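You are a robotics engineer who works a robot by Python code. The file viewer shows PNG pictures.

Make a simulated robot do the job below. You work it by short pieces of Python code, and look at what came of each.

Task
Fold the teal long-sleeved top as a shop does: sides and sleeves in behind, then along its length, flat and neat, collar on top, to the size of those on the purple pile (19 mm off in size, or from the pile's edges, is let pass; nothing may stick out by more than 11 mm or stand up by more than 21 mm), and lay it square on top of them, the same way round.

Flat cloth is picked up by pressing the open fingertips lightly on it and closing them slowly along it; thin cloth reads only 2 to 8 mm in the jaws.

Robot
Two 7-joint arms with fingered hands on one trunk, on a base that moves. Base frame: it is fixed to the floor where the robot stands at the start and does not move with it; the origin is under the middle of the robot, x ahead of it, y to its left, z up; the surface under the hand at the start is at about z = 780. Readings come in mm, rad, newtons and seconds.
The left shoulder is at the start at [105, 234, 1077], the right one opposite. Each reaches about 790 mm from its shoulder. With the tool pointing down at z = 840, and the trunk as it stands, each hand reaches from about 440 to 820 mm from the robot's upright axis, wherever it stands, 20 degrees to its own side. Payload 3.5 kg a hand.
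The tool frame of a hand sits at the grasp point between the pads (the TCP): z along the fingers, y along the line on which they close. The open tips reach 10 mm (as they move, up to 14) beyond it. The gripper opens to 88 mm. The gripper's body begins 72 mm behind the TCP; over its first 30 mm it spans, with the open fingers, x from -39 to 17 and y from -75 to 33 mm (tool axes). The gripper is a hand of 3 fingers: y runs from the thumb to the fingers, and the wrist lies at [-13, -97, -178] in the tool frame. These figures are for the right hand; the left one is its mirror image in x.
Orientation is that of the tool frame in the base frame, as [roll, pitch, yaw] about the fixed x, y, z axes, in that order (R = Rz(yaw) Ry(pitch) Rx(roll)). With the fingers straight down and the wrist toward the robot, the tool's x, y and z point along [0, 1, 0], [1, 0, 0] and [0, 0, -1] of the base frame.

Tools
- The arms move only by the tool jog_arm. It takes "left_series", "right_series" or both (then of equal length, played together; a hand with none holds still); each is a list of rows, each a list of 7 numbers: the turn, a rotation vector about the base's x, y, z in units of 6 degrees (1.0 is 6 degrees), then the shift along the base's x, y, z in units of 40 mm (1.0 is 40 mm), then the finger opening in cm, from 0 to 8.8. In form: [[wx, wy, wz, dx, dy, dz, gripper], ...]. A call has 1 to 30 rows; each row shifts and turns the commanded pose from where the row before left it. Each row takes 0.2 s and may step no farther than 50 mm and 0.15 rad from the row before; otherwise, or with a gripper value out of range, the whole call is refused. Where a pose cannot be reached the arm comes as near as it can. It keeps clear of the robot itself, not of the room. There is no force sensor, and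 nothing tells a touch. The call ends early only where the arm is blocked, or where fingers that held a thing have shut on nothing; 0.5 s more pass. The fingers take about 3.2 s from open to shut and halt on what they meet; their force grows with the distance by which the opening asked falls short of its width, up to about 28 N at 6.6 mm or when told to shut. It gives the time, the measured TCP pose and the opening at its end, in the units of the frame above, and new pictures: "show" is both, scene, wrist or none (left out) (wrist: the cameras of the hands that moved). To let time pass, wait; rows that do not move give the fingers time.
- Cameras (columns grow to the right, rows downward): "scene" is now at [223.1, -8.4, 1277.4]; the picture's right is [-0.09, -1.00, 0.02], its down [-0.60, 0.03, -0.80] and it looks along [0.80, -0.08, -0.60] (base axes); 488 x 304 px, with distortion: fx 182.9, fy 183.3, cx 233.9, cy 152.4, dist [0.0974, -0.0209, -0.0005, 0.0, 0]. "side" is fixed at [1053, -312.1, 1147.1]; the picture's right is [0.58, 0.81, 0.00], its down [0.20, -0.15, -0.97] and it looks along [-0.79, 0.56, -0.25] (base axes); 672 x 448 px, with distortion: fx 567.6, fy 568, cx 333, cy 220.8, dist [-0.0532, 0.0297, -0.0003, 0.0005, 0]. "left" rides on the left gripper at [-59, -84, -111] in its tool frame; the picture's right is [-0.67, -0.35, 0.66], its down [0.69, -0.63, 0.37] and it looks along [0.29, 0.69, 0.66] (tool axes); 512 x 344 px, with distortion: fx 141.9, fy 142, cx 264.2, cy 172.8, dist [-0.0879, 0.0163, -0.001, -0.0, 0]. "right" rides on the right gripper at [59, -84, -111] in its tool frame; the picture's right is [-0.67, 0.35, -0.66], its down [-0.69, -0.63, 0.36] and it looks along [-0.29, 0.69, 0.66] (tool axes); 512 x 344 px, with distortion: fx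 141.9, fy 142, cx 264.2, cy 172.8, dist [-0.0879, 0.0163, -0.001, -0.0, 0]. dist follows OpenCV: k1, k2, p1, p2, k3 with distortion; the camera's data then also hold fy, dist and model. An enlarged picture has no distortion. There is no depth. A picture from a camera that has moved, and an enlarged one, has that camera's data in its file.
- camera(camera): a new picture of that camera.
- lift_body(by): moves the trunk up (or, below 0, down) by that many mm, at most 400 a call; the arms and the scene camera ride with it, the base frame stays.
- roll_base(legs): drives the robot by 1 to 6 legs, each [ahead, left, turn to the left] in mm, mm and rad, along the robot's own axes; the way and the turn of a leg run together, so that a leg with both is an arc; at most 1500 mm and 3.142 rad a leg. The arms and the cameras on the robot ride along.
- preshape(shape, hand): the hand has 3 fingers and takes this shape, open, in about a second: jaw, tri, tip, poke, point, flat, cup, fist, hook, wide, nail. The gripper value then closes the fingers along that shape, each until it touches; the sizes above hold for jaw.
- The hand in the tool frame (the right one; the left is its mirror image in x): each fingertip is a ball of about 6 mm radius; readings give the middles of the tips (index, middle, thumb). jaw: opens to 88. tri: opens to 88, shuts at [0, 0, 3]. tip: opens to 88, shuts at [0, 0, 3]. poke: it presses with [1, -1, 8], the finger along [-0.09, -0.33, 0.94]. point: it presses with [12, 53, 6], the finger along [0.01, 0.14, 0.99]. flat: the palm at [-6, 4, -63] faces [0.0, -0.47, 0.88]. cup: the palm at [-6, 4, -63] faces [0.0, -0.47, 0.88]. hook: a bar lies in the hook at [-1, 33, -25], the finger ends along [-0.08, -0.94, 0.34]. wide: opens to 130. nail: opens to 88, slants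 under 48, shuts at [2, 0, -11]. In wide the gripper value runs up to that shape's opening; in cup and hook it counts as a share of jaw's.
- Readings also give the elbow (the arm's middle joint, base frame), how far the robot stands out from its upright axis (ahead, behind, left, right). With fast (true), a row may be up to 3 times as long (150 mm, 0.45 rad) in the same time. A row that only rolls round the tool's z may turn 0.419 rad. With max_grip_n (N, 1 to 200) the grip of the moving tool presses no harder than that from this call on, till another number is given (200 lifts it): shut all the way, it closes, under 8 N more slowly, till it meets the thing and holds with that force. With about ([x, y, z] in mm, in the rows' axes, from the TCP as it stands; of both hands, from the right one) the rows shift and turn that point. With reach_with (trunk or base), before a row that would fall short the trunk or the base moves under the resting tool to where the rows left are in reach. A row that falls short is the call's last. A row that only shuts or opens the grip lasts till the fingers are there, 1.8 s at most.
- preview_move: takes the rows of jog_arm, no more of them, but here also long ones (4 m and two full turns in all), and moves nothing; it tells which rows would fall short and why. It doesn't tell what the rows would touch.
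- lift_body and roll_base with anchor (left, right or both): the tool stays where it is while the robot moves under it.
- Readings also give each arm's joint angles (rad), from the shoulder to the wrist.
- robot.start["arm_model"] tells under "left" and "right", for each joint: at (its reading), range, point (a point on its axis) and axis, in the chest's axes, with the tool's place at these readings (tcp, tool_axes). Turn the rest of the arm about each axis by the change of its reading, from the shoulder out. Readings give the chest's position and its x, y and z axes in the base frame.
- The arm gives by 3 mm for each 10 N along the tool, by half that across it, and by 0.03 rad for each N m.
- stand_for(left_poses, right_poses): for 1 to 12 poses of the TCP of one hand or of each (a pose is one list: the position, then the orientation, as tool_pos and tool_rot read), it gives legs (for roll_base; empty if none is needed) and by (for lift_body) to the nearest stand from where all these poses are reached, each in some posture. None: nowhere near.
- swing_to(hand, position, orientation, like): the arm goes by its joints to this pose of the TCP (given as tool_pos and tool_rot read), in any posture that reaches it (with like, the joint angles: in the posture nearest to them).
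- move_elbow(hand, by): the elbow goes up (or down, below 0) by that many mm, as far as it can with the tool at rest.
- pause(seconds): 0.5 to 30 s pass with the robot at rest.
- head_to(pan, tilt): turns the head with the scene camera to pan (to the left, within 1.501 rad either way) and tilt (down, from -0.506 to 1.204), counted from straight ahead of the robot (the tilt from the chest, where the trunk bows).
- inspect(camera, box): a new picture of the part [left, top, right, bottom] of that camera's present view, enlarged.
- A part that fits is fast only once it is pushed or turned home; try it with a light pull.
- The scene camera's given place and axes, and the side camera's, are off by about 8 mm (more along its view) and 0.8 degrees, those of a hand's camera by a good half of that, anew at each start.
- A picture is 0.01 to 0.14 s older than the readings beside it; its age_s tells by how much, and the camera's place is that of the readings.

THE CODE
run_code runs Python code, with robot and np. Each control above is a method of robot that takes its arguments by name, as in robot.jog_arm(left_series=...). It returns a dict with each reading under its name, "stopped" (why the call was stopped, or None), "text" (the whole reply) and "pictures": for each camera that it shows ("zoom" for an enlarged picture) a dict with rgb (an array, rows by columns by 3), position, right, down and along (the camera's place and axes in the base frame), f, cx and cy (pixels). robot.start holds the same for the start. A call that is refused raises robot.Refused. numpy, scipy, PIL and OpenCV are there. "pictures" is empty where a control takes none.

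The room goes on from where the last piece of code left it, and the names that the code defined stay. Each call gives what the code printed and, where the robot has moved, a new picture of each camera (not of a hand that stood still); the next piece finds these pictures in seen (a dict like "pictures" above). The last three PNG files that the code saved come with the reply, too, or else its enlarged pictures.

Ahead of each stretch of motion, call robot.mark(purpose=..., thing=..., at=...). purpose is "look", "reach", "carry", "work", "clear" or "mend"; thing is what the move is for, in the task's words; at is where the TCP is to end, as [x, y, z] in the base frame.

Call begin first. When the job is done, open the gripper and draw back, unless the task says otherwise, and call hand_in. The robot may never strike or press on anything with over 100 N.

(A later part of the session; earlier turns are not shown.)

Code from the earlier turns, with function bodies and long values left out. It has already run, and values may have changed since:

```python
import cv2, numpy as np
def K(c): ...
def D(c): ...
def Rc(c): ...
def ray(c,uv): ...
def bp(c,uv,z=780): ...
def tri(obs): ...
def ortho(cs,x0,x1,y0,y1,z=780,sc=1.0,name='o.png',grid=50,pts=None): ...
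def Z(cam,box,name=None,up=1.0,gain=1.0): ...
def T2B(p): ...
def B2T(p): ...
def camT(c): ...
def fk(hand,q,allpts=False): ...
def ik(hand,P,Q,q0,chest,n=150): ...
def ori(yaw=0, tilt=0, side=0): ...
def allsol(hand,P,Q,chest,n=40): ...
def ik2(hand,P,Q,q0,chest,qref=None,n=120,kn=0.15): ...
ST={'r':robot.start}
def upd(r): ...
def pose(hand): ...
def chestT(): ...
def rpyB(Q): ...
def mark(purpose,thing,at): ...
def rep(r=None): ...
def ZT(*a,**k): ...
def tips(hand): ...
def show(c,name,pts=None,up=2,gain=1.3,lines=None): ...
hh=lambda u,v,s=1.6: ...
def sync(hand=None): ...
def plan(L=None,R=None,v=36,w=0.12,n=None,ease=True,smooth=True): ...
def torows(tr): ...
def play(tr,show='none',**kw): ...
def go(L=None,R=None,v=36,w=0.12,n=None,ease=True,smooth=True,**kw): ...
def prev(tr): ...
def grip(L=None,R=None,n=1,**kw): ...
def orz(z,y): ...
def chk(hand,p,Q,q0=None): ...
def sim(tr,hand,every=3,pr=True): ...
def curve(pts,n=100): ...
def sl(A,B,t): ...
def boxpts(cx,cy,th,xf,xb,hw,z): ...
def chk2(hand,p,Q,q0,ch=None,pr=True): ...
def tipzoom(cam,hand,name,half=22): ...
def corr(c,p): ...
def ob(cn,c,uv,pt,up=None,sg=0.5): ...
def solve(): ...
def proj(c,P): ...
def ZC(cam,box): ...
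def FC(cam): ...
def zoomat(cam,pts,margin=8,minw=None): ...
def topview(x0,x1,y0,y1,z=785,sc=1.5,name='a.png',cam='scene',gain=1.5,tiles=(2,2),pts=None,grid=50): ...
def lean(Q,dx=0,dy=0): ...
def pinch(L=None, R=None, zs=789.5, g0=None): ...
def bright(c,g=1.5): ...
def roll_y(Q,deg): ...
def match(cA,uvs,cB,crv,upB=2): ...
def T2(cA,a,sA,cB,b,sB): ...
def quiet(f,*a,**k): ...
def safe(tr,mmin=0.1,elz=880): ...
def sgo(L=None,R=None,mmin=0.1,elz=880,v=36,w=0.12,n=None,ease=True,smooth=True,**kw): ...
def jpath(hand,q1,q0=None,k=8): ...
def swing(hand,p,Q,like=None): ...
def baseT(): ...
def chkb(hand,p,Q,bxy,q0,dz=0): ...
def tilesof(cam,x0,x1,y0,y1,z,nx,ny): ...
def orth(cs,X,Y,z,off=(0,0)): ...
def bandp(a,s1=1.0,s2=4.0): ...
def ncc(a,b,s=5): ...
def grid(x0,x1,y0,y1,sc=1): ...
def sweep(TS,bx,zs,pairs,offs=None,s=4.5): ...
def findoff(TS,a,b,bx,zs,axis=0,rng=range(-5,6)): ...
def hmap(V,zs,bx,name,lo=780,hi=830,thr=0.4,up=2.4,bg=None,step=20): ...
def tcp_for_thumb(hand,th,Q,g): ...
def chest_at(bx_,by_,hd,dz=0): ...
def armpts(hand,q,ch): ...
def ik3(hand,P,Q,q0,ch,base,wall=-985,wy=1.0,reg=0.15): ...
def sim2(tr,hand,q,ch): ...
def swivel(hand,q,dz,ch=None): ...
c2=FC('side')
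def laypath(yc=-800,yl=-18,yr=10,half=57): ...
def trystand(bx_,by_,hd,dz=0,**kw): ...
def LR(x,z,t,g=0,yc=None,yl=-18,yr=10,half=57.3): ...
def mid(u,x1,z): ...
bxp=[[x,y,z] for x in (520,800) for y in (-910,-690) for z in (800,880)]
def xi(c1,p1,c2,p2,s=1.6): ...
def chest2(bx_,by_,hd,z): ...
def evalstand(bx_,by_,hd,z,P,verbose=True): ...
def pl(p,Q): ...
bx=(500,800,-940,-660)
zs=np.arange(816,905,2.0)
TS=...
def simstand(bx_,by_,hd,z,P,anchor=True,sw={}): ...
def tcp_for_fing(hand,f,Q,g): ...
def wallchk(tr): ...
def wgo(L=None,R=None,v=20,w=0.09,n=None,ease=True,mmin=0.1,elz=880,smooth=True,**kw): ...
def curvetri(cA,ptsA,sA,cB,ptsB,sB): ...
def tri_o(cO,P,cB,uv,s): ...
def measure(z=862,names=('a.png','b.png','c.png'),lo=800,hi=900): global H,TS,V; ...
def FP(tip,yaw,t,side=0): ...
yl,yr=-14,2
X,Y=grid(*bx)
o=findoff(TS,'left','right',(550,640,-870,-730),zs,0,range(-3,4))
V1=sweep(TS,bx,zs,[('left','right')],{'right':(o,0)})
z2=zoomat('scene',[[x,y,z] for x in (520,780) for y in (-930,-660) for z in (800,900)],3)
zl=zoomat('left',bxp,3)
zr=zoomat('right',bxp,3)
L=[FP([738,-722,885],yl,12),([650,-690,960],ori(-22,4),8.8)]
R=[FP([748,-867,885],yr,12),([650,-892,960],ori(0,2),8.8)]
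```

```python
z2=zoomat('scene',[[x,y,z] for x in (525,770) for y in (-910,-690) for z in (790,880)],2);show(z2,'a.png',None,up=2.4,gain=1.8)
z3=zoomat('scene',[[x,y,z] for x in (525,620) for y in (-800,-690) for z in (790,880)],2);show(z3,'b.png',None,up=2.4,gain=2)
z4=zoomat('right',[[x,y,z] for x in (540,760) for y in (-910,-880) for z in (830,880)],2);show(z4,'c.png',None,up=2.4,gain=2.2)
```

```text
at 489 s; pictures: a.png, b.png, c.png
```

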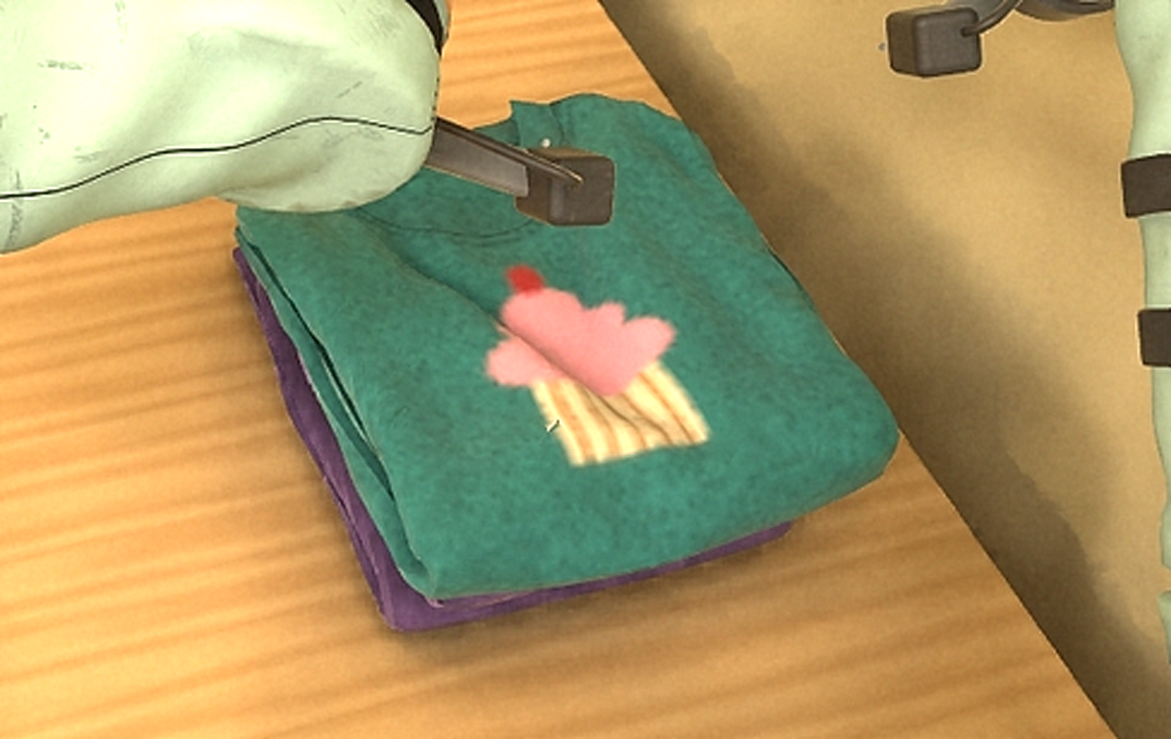

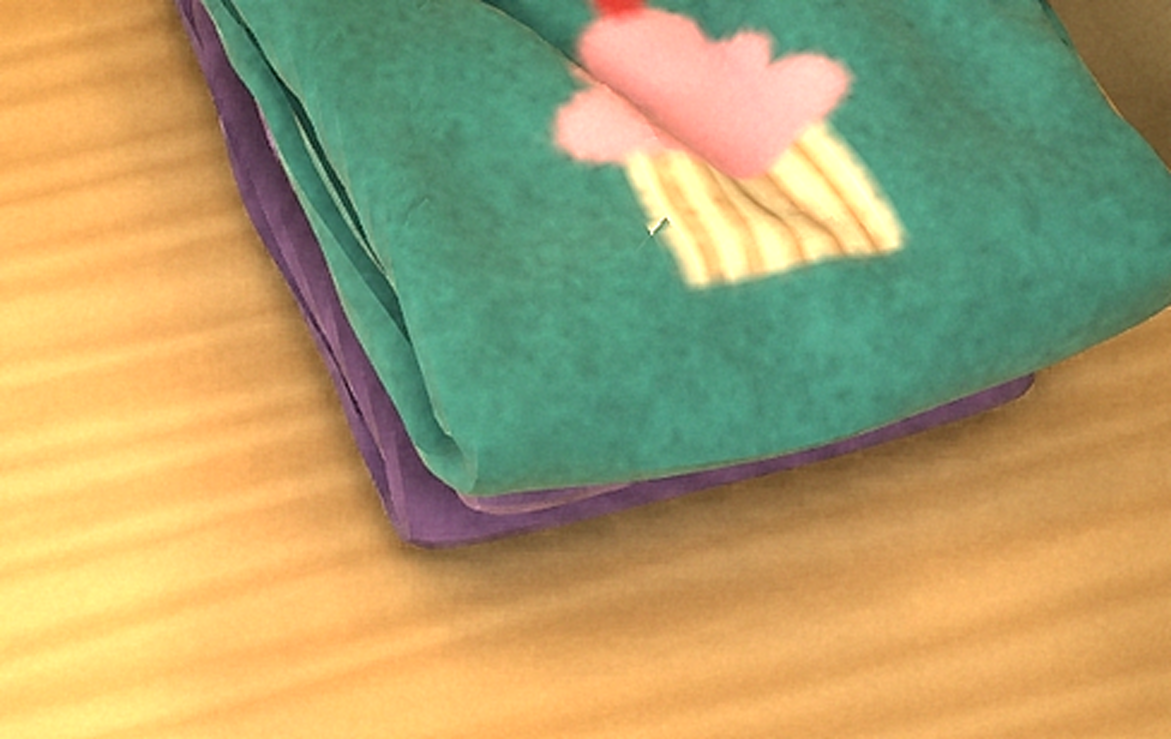

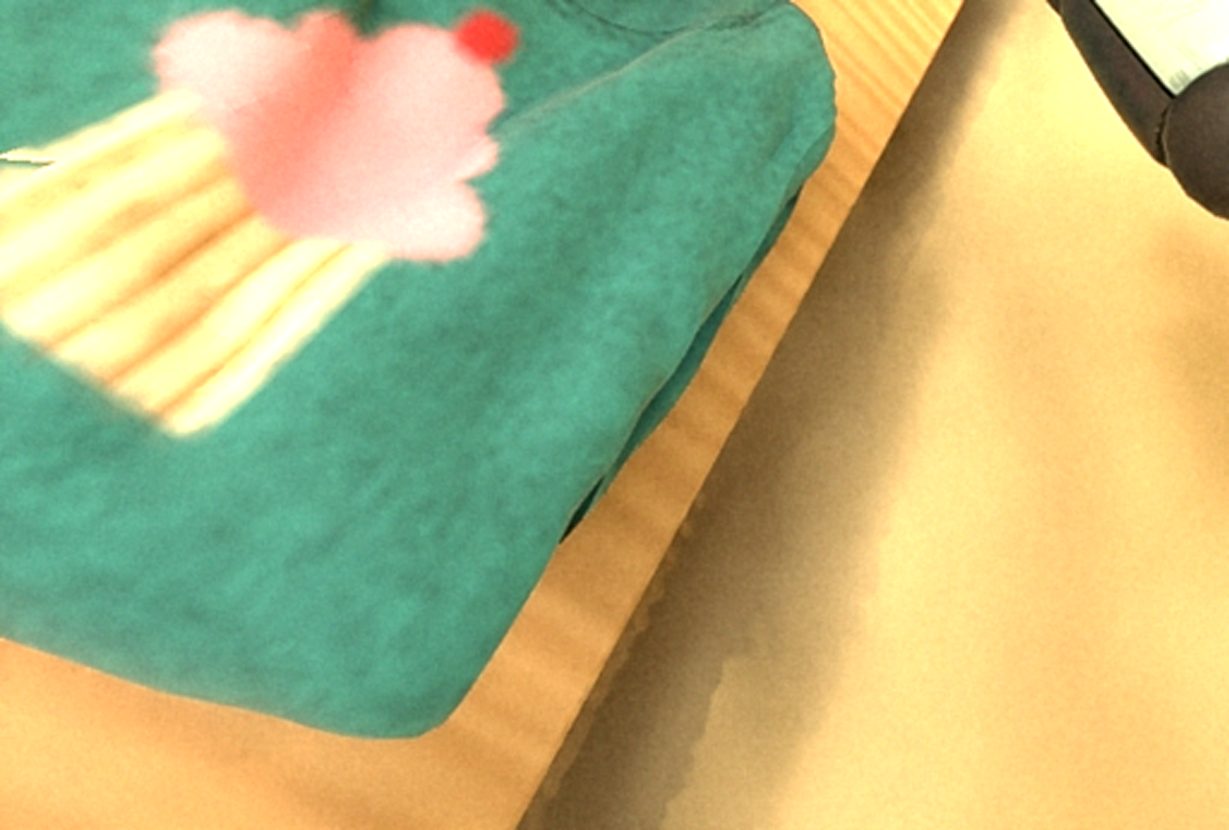

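```python
yl,yr=-25,3
mark('work','fold edge of the teal top',FP([546,-765,849],yl,18)[0])
L=[FP([590,-745,965],-24,10),FP([512,-758,905],yl,16),FP([505,-762,852],yl,18)]
R=[FP([590,-862,965],2,10),FP([512,-844,905],yr,16),FP([505,-840,852],yr,18)]
tr=plan(L,R,v=[26,20,14],w=0.1)
print(wallchk(tr),safe(tr,0.1,870))
for h in tr:
    o=sim2(tr,h,np.array(ST['r'][h+'_joint angles']),chestT());print(h,o[-1][4].round(),o[-1][5].round())
```

```text
right elbow y -843 wrist y -903
left max ep 0.0 er 0.000 min margin 0.31 min elbow z 1032 end q [ 1.09 -0.09 -1.69  1.47  0.57 -1.83  2.39] el [ 427. -408. 1032.]
right max ep 0.0 er 0.000 min margin 0.19 min elbow z 908 end q [-0.33  0.12  0.18  2.14  0.92 -1.05 -0.25] el [  18. -757.  920.]
rows 17 OK
True True
left [ 427. -408. 1032.] [ 309. -656.  949.]
right [  18. -757.  920.] [ 283. -864.  949.]
at 489 s; pictures: scene, side
```

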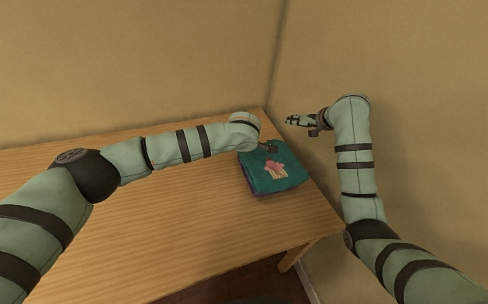

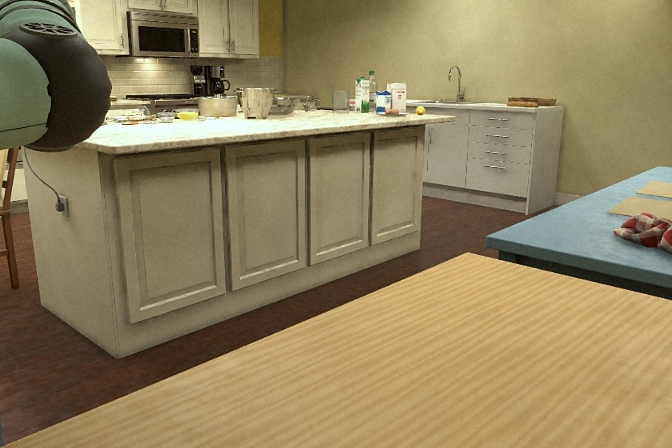

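```python
for uv in [(245,335),(100,388),(235,352),(0,392)]:
    print(uv,[ (bp(c2,hh(uv[0],uv[1],1.5),z)[0]-[128,-258,0]).round().tolist() for z in (880,910,940,970)] if c2['rgb'].shape[0]==448 else None)
show(c2,'a.png',None,up=1.5)
r=upd(robot.camera(camera='scene')) if False else None
c=FC('scene');show(c,'b.png',None,up=2)
```

```text
(245, 335) [[-106.0, 274.0, 880.0], [-0.0, 214.0, 910.0], [105.0, 154.0, 940.0], [210.0, 95.0, 970.0]]
(100, 388) [[-21.0, 55.0, 880.0], [75.0, 19.0, 910.0], [171.0, -16.0, 940.0], [267.0, -52.0, 970.0]]
(235, 352) [[-42.0, 223.0, 880.0], [56.0, 169.0, 910.0], [154.0, 115.0, 940.0], [253.0, 61.0, 970.0]]
(0, 392) [[-83.0, -23.0, 880.0], [20.0, -50.0, 910.0], [123.0, -77.0, 940.0], [226.0, -104.0, 970.0]]
at 489 s; pictures: a.png, b.png
```

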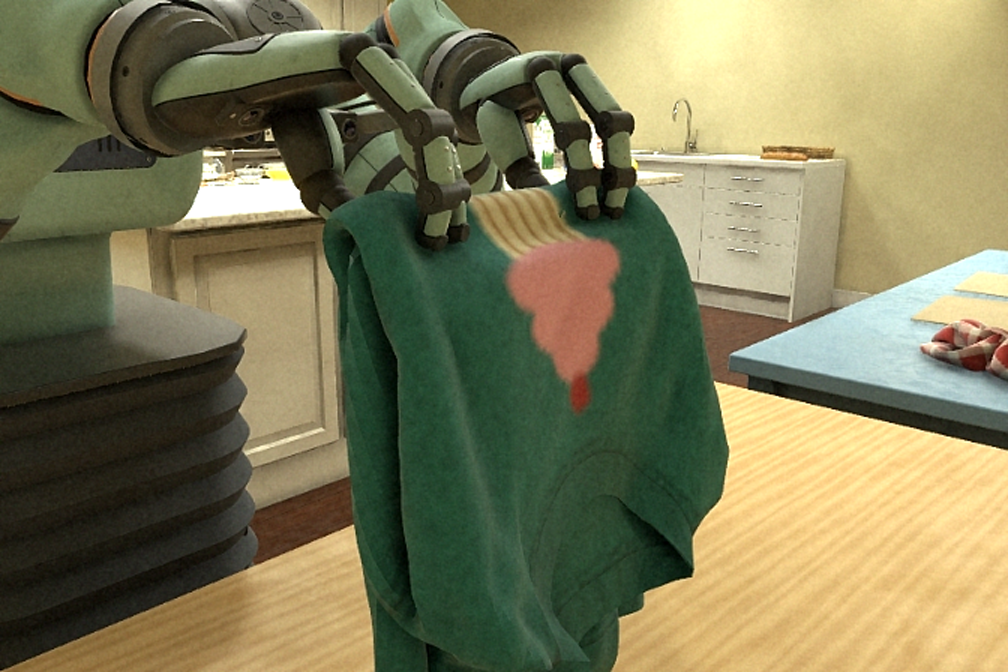

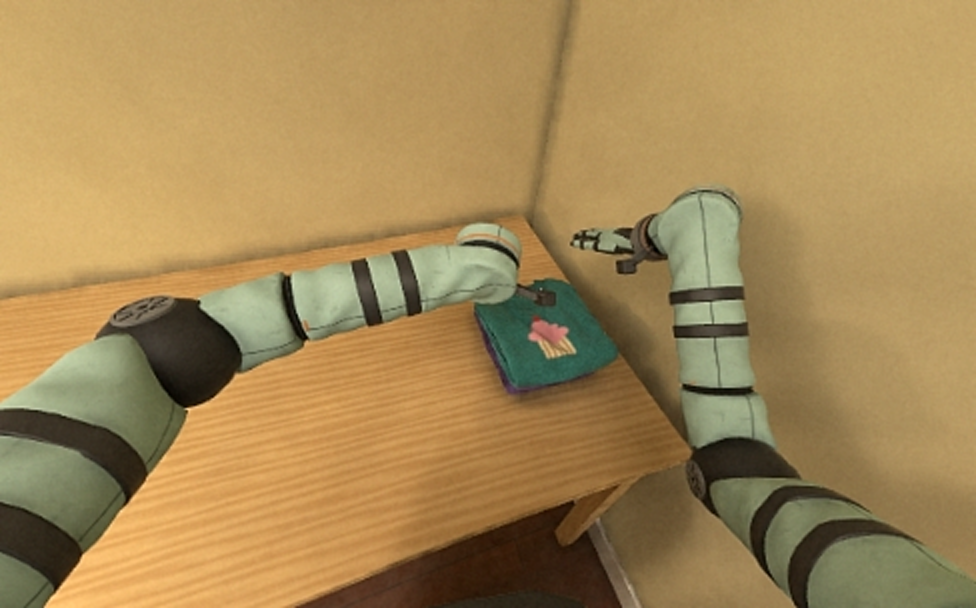

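```python
yl,yr=-28,3
mark('work','fold edge of the teal top',FP([546,-765,849],yl,9)[0])
L=[FP([600,-742,960],-25,6),FP([522,-758,905],yl,9),FP([514,-763,852],yl,9)]
R=[FP([600,-862,960],2,6),FP([522,-844,905],yr,9),FP([514,-838,852],yr,9)]
wgo(L,R,v=[26,20,14],w=0.1,elz=870)
rep();print(tips('left'),tips('right'))
bn=[[x,y,z] for x in (525,570) for y in (-905,-690) for z in (780,880)]
z2=zoomat('scene',bn,4);zl=zoomat('left',bn,3);zr=zoomat('right',bn,3)
show(z2,'a.png',None,up=2.2,gain=1.8);show(zl,'b.png',None,up=2.2,gain=2.4);show(zr,'c.png',None,up=2.2,gain=2.2)
print(zl['position'],zr['position'])
```

```text
right elbow y -843 wrist y -903
left max ep 0.0 er 0.000 min margin 0.38 min elbow z 1049 end q [ 1.15 -0.03 -1.61  1.54  0.73 -1.74  2.23] el [ 448. -398. 1049.]
right max ep 0.0 er 0.000 min margin 0.20 min elbow z 908 end q [-0.23  0.15  0.17  2.2   0.88 -1.37  0.02] el [  46. -773.  913.]
rows 16 OK
left at [ 442.1 -725.1  821.9] err [-0.1 -0.3 -0. ] 0.006 w 0.0 t 492.7
right at [ 432.5 -841.8  822.2] err [-0.3  0.5  0.3] 0.004 w 80.7 t 492.7
t 492.7 stopped None
left [ 442.1 -725.1  821.9] y [ 0.87 -0.47  0.16] z [ 0.14 -0.08 -0.99] w 0.0 q [ 1.16 -0.02 -1.61  1.54  0.73 -1.73  2.24] el [ 448. -397. 1052.]
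right [ 432.5 -841.8  822.2] y [0.99 0.05 0.16] z [ 0.16  0.01 -0.99] w 80.7 q [-0.25  0.21  0.14  2.2   0.87 -1.32  0.06] el [  38. -787.  919.]
[[ 502.9  -768.75  852.09]
 [ 521.53 -756.84  851.57]
 [ 462.28 -774.13  869.23]] [[ 507.99 -828.33  856.23]
 [ 517.56 -845.63  851.82]
 [ 470.81 -805.24  869.52]]
[ 319.82 -730.16  921.  ] [ 326.59 -786.66  922.  ]
at 493 s; pictures: scene, right, left, side, a.png, b.png, c.png
```

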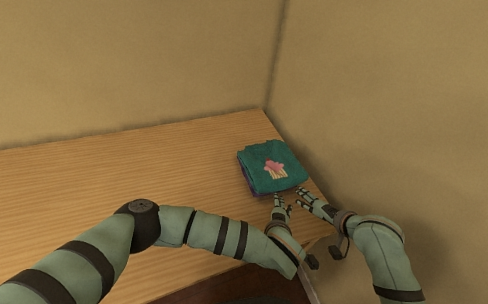

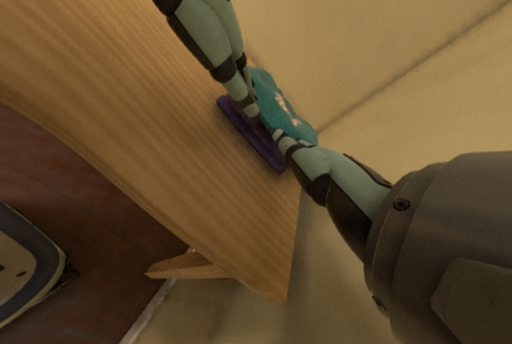

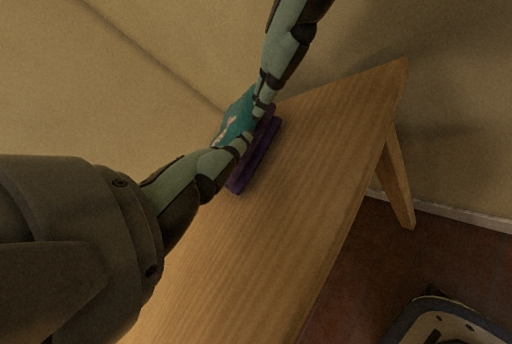

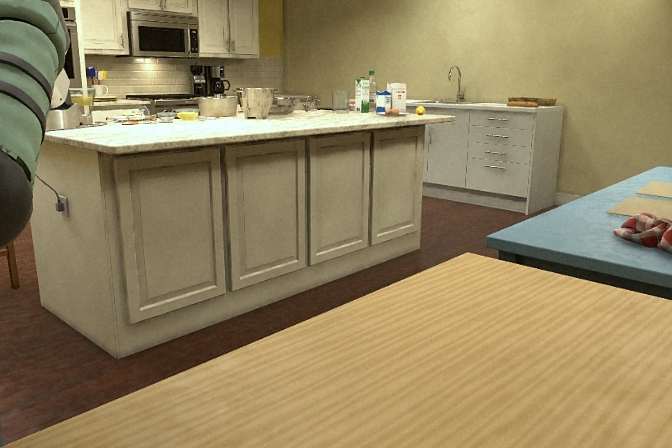

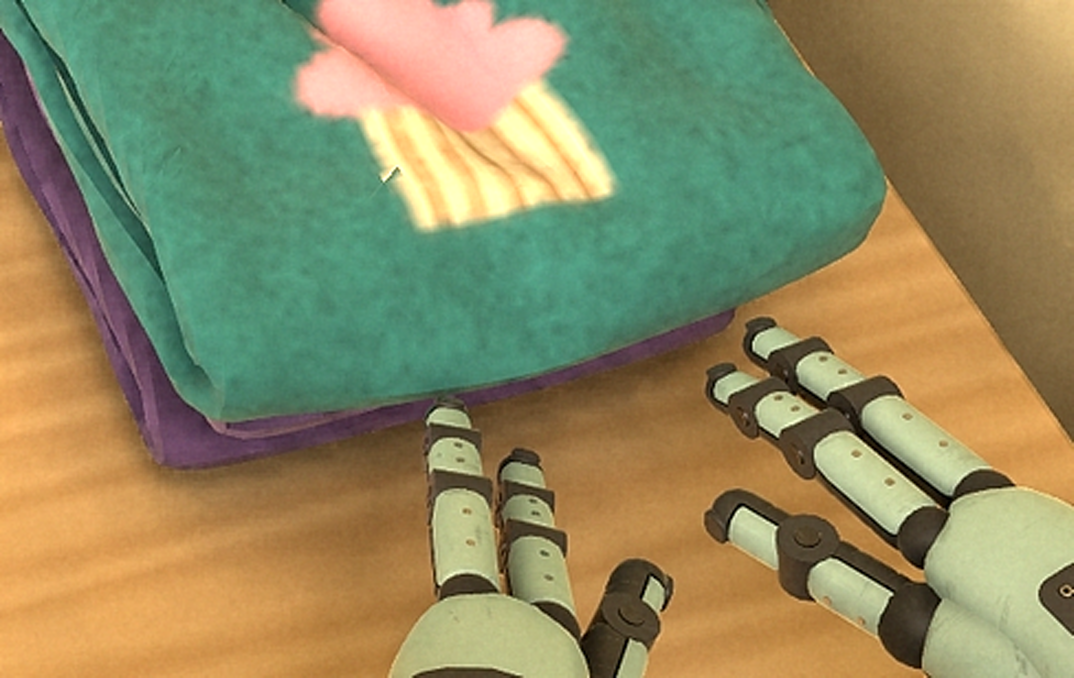

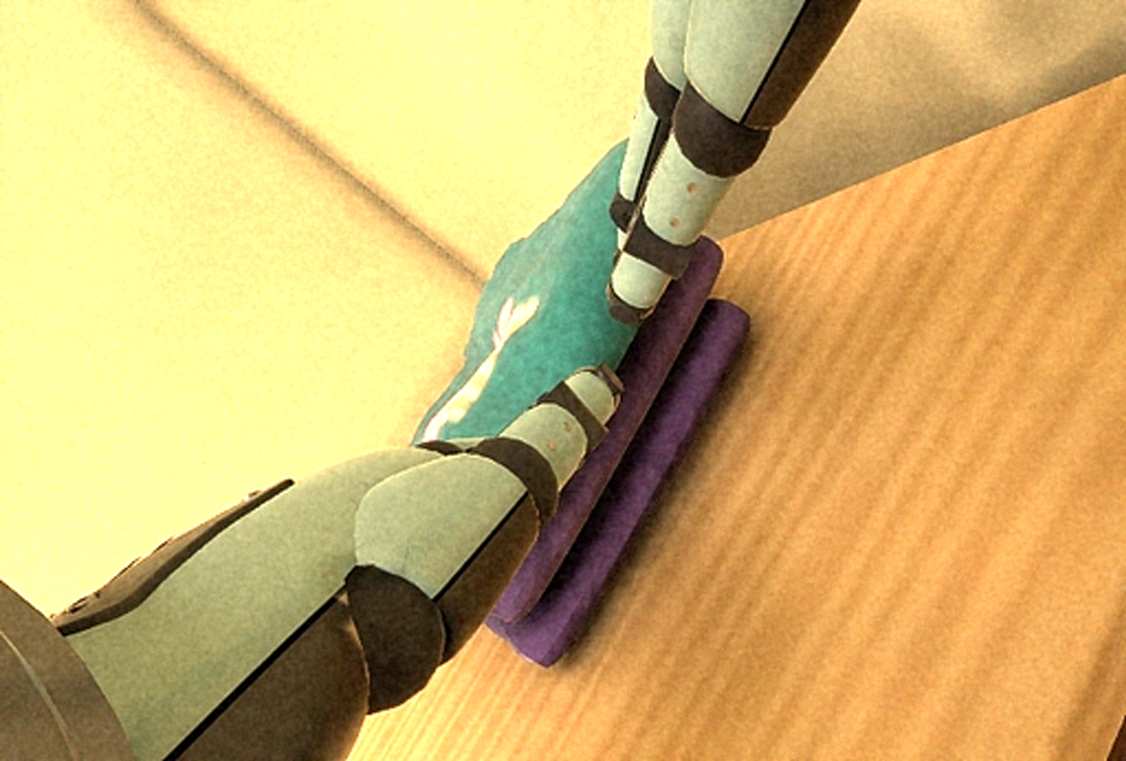

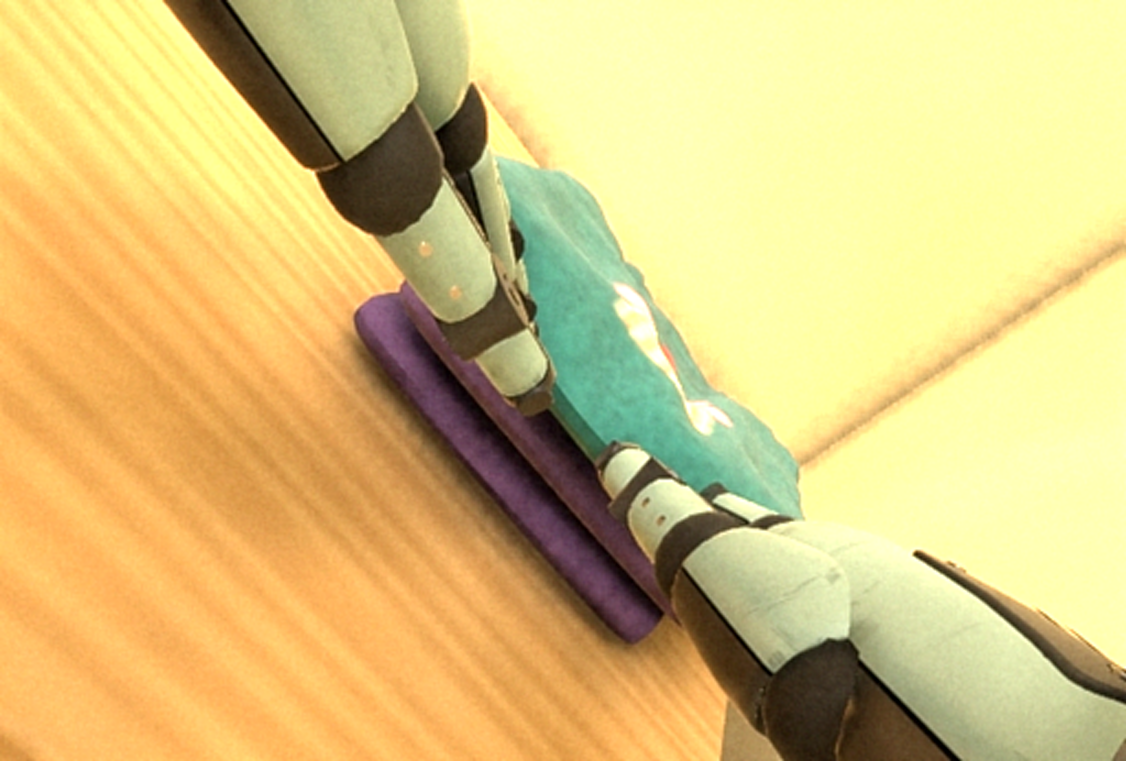

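```python
u=2.2
print('upper purple near-left');T2(z2,(222,433),u,zl,(503,620),u)
print('lower near-left');T2(z2,(165,467),u,zl,(545,660),u);T2(z2,(165,467),u,zr,(357,318),u)
print('lower near-right');T2(z2,(733,318),u,zl,(748,318),u);T2(z2,(733,318),u,zr,(640,638),u)
def atx(c,uv,s,x):
    d=ray(c,hh(uv[0],uv[1],s))[0];return (c['position']+d*(x-c['position'][0])/d[0]).round(1)
print('teal lower silhouette',atx(zl,(632,342),u,536),atx(zr,(575,437),u,536))
print('upper purple lower silhouette',atx(zl,(640,430),u,552),'upper purple right corner',atx(zl,(722,255),u,556))
print('scene silhouette of teal fold',[bp(z2,hh(500,381,u),z).round() for z in (840,846,852)])
TSscene0=tilesof('scene',*bx,(830,880),2,2)
ortho([dict(c,rgb=np.clip(c['rgb']*1.8,0,255).astype(np.uint8)) for c in TSscene0],*bx,z=850,sc=3,name='a.png',grid=20)
```

```text
upper purple near-left
(222, 433) (503, 620) [ 551.9 -711.6  821.6] [0.3 0.3]
lower near-left
(165, 467) (545, 660) [ 561.8 -702.8  791.9] [0.6 0.6]
(165, 467) (357, 318) [ 560.6 -701.5  792.9] [0.5 0.5]
lower near-right
(733, 318) (748, 318) [ 560.1 -878.8  788.2] [0.5 0.5]
(733, 318) (640, 638) [ 557.5 -876.2  793.5] [0.1 0.1]
teal lower silhouette [ 536.  -822.7  838.7] [ 536.  -790.3  839.7]
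upper purple lower silhouette [ 552.  -803.4  811. ] upper purple right corner [ 556.  -887.2  816.1]
scene silhouette of teal fold [array([[ 536., -781.,  840.]]), array([[ 533., -779.,  846.]]), array([[ 530., -776.,  852.]])]
at 493 s; pictures: a.png
```

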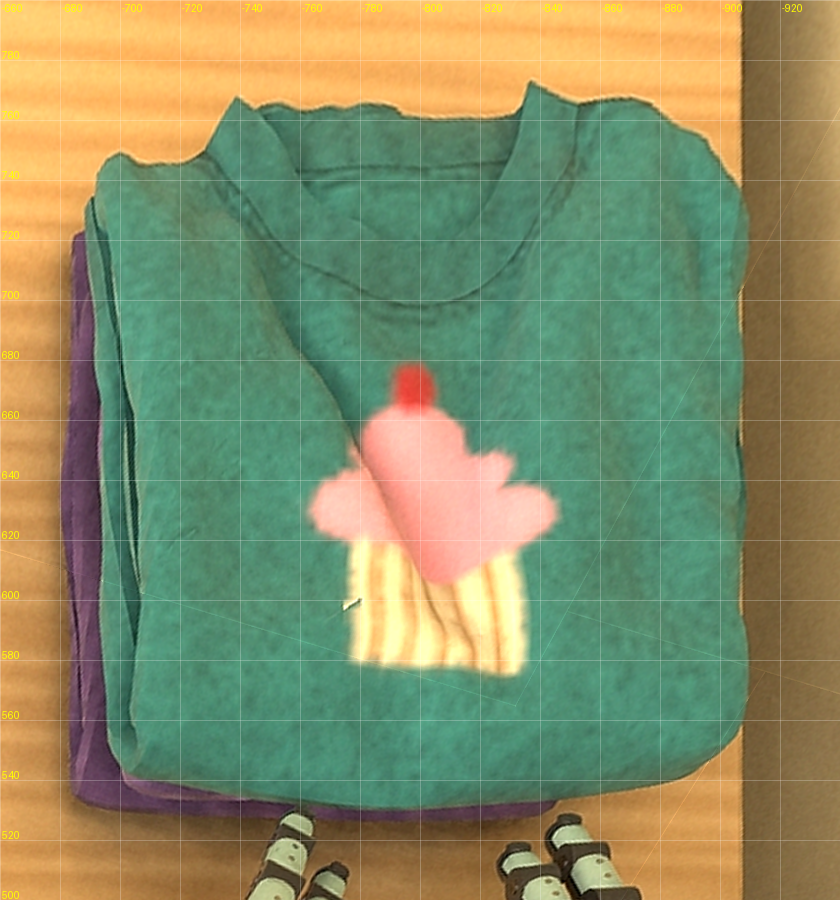

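```python
L=[FP([522,-767,849],yl,9),FP([543,-768,848],yl,9)]
R=[FP([524,-841,850],yr,9),FP([549,-842,850],yr,9)]
wgo(L,R,v=4,w=0.1,elz=870)
print(tips('left'),tips('right'))
TSs=tilesof('scene',*bx,(830,880),2,2)
ortho([dict(c,rgb=np.clip(c['rgb']*1.8,0,255).astype(np.uint8)) for c in TSs],*bx,z=850,sc=3,name='a.png',grid=20)
zl=zoomat('left',bn,3);zr=zoomat('right',bn,3)
show(zl,'b.png',None,up=2.2,gain=2.4);show(zr,'c.png',None,up=2.2,gain=2.2)
```

```text
right elbow y -811 wrist y -865
left max ep 0.0 er 0.000 min margin 0.37 min elbow z 1052 end q [ 1.17 -0.01 -1.59  1.45  0.7  -1.61  2.15] el [ 450. -396. 1056.]
right max ep 0.0 er 0.000 min margin 0.33 min elbow z 915 end q [-0.13  0.26  0.09  2.09  0.84 -1.31  0.14] el [  71. -811.  915.]
rows 11 OK
left at [ 470.7 -729.9  818.5] err [-0.5 -0.1  0.6] 0.007 w 0.0 t 495.9
right at [ 467.4 -846.7  820.5] err [-0.4 -0.5  0.6] 0.007 w 80.7 t 495.9
[[ 531.41 -773.63  848.76]
 [ 550.2  -762.96  848.98]
 [ 490.77 -778.91  865.87]] [[ 542.82 -833.29  854.74]
 [ 552.81 -851.28  851.67]
 [ 505.62 -810.13  867.87]]
at 498 s; pictures: scene, right, left, side, a.png, b.png, c.png
```

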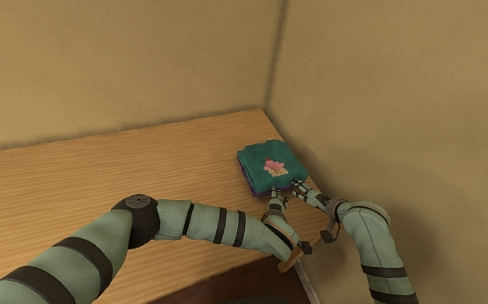

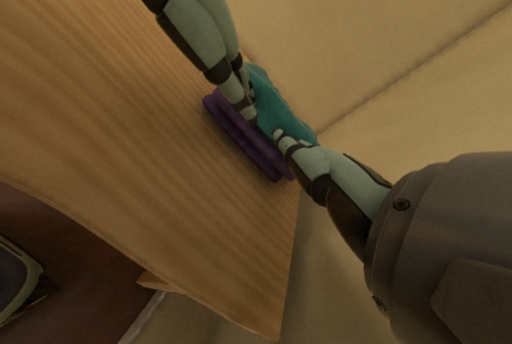

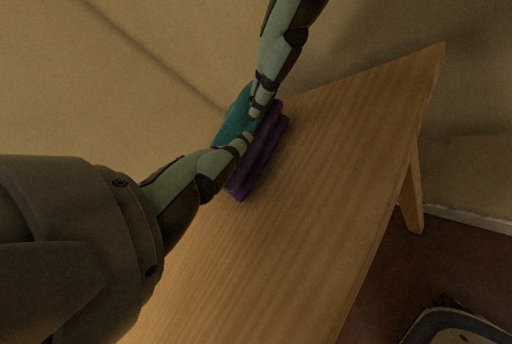

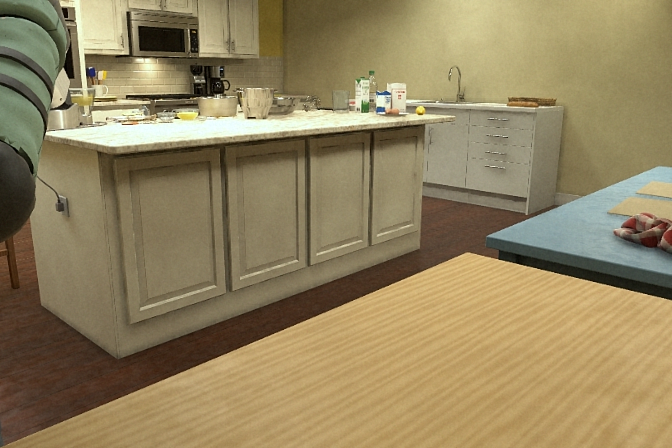

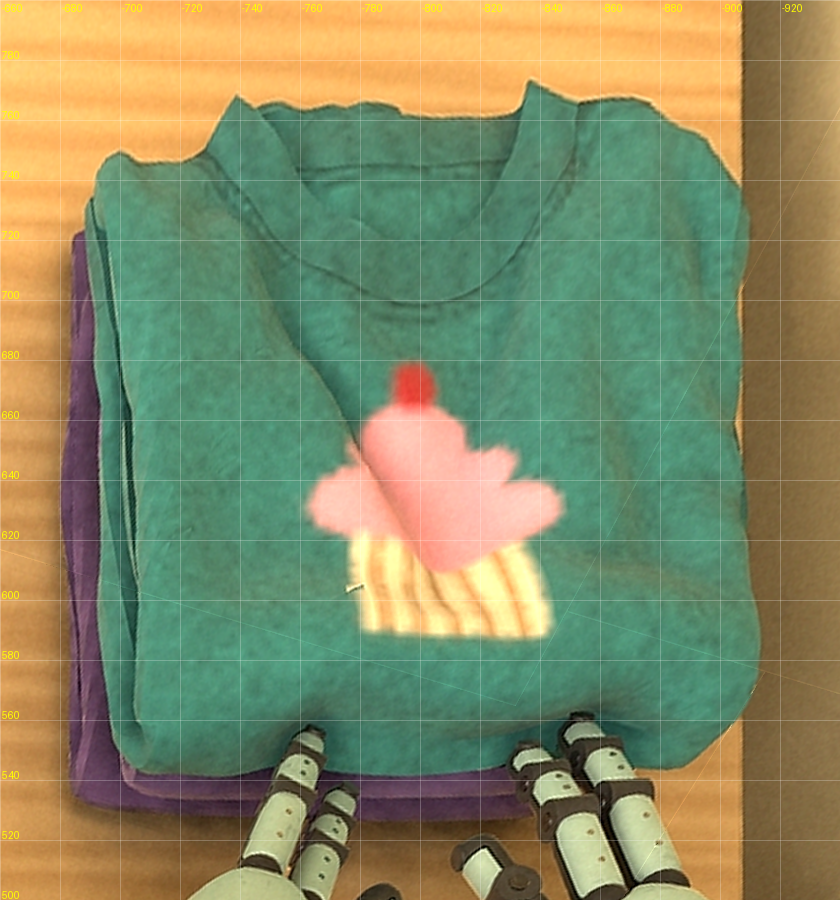

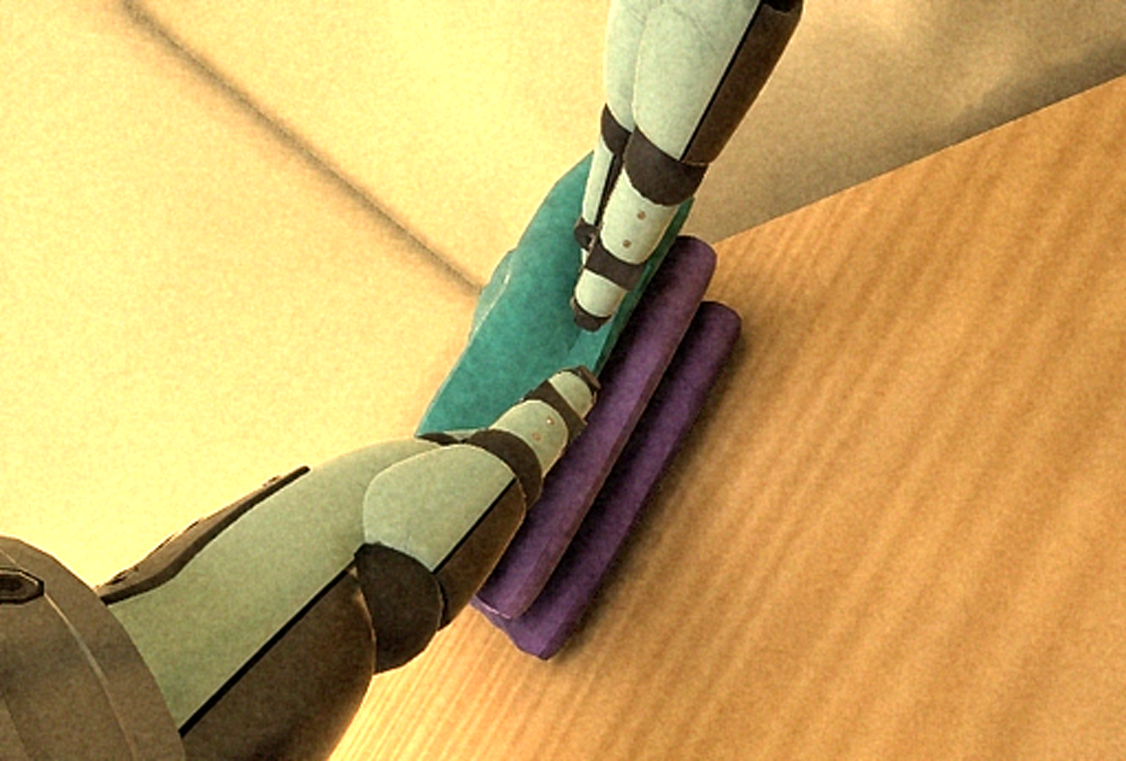

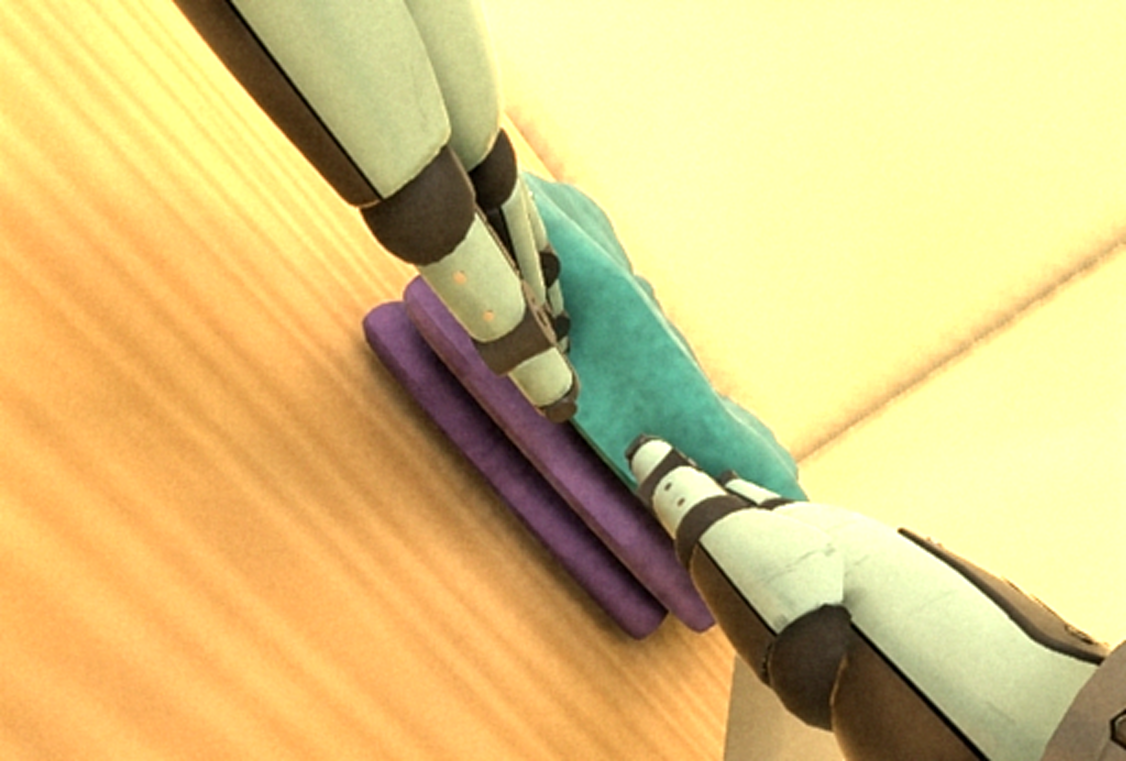

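```python
mark('clear','fold edge of the teal top',[600,-700,950])
L=[FP([520,-766,852],yl,9),FP([530,-755,905],yl,8),([610,-695,955],ori(-24,4),8.8)]
R=[FP([524,-842,854],yr,9),FP([535,-850,905],yr,8),([610,-885,955],ori(0,2),8.8)]
wgo(L,R,v=[8,20,28],w=0.1,elz=870)
measure()
```

```text
right elbow y -883 wrist y -898
left max ep 0.0 er 0.000 min margin 0.37 min elbow z 1051 end q [ 1.36  0.24 -1.24  1.46  1.07 -1.6   1.77] el [ 506. -352. 1134.]
right max ep 0.0 er 0.000 min margin 0.26 min elbow z 913 end q [ 0.53  0.45  0.09  1.77  1.1  -1.87  0.59] el [ 264. -883.  977.]
rows 14 OK
left at [ 610.4 -695.7  954.9] err [ 0.4 -0.7 -0.1] 0.003 w 0.0 t 501.9
right at [ 610.1 -885.2  954.8] err [ 0.1 -0.2 -0.2] 0.002 w 80.7 t 501.9
{'scene': array([ 268., -528., 1402.]), 'left': array([ 497., -714., 1062.]), 'right': array([ 520., -824., 1066.])}
at 502 s; pictures: scene, right, left, side, a.png, b.png, c.png
```

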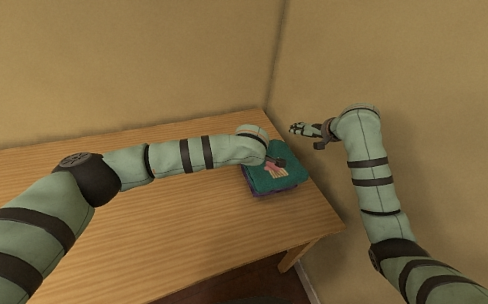

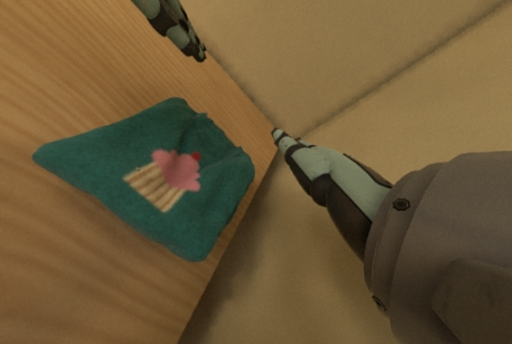

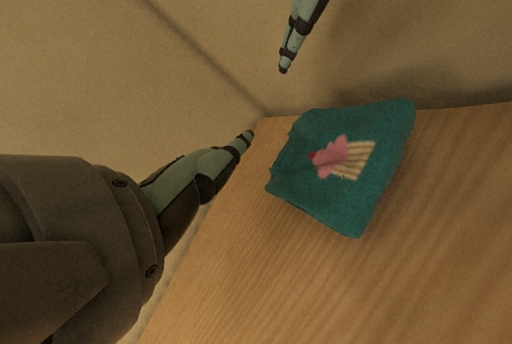

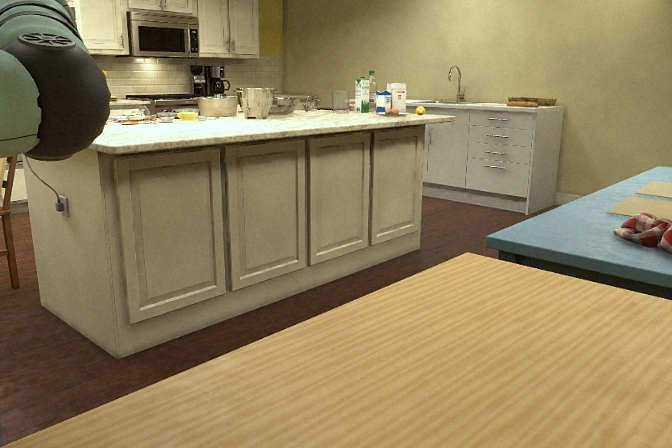

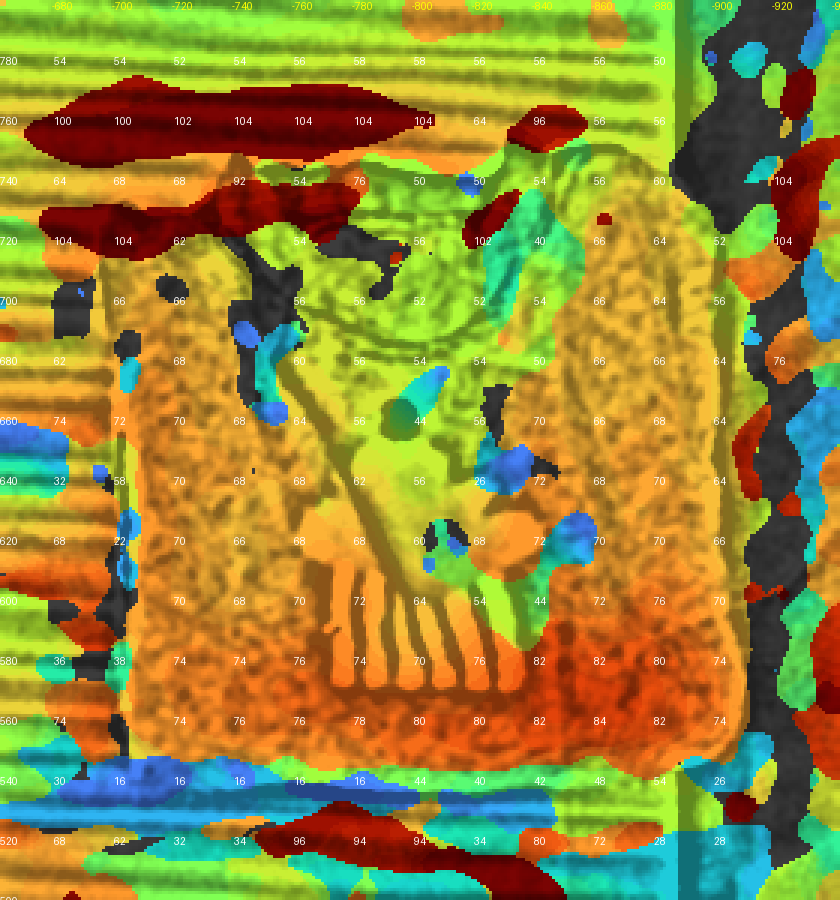

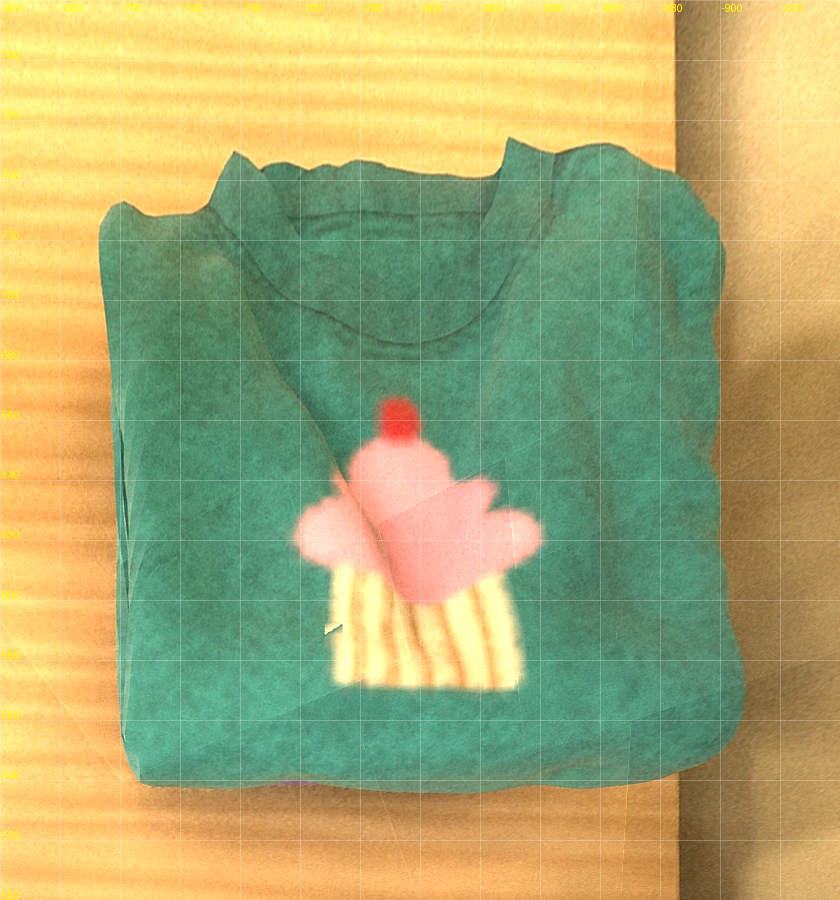

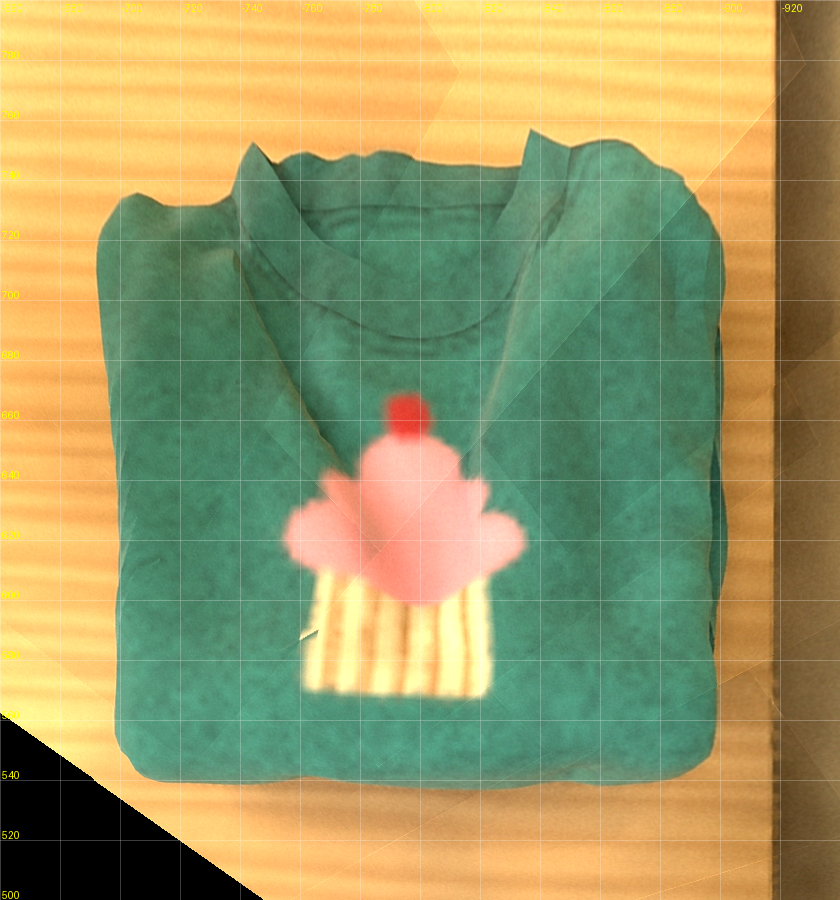

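```python
yl,yr=-24,2
mark('work','fold edge of the teal top',FP([610,-864,856],yr,24)[0])
L=[FP([606,-778,925],yl,20),FP([600,-783,886],yl,24),FP([605,-783,870],yl,24),FP([610,-783,861],yl,24),FP([610,-783,861],yl,24)]
R=[FP([606,-868,925],yr,20),FP([600,-867,888],yr,24),FP([606,-865,868],yr,24),FP([612,-863,854],yr,24),FP([612,-863,854],yr,24)]
wgo(L,R,v=[26,16,7,6,5],w=0.1,elz=870)
print(tips('left'),tips('right'))
mark('clear','fold edge of the teal top',[630,-690,950])
L=[FP([612,-780,895],yl,22),([630,-686,950],ori(-24,4),8.8)]
R=[FP([614,-865,895],yr,22),([630,-895,950],ori(0,2),8.8)]
wgo(L,R,v=[12,28],w=0.1,elz=870)
measure()
```

```text
right elbow y -875 wrist y -896
left max ep 0.0 er 0.000 min margin 0.31 min elbow z 1047 end q [ 1.15 -0.1  -1.63  1.15  0.36 -1.45  2.22] el [ 435. -415. 1047.]
right max ep 0.0 er 0.000 min margin 0.46 min elbow z 914 end q [-0.04  0.29  0.07  1.81  0.81 -0.79 -0.15] el [ 101. -822.  915.]
rows 15 OK
left at [ 545.5 -754.2  811. ] err [0.1 0.1 0.1] 0.003 w 0.0 t 505.4
right at [ 541.1 -865.7  805. ] err [-0.2 -0.2  1.1] 0.011 w 0.0 t 505.4
[[ 600.64 -787.7   857.98]
 [ 617.59 -775.95  861.35]
 [ 556.77 -796.21  867.16]] [[ 605.74 -853.58  859.12]
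 [ 615.87 -872.11  856.83]
 [ 566.82 -830.45  861.18]]
right elbow y -875 wrist y -908
left max ep 0.0 er 0.000 min margin 0.31 min elbow z 1046 end q [ 1.35  0.27 -1.23  1.43  1.05 -1.54  1.7 ] el [ 508. -344. 1132.]
right max ep 0.0 er 0.000 min margin 0.55 min elbow z 911 end q [ 0.58  0.42  0.12  1.66  1.05 -1.82  0.5 ] el [ 280. -875.  981.]
rows 11 OK
left at [ 630.2 -686.1  950.2] err [ 0.2 -0.1  0.2] 0.008 w 0.0 t 508.6
right at [ 630.  -895.5  950.3] err [-0.  -0.5  0.3] 0.007 w 0.0 t 508.6
{'scene': array([ 269., -528., 1402.]), 'left': array([ 516., -704., 1057.]), 'right': array([ 540., -835., 1062.])}
at 509 s; pictures: scene, right, left, side, a.png, b.png, c.png
```

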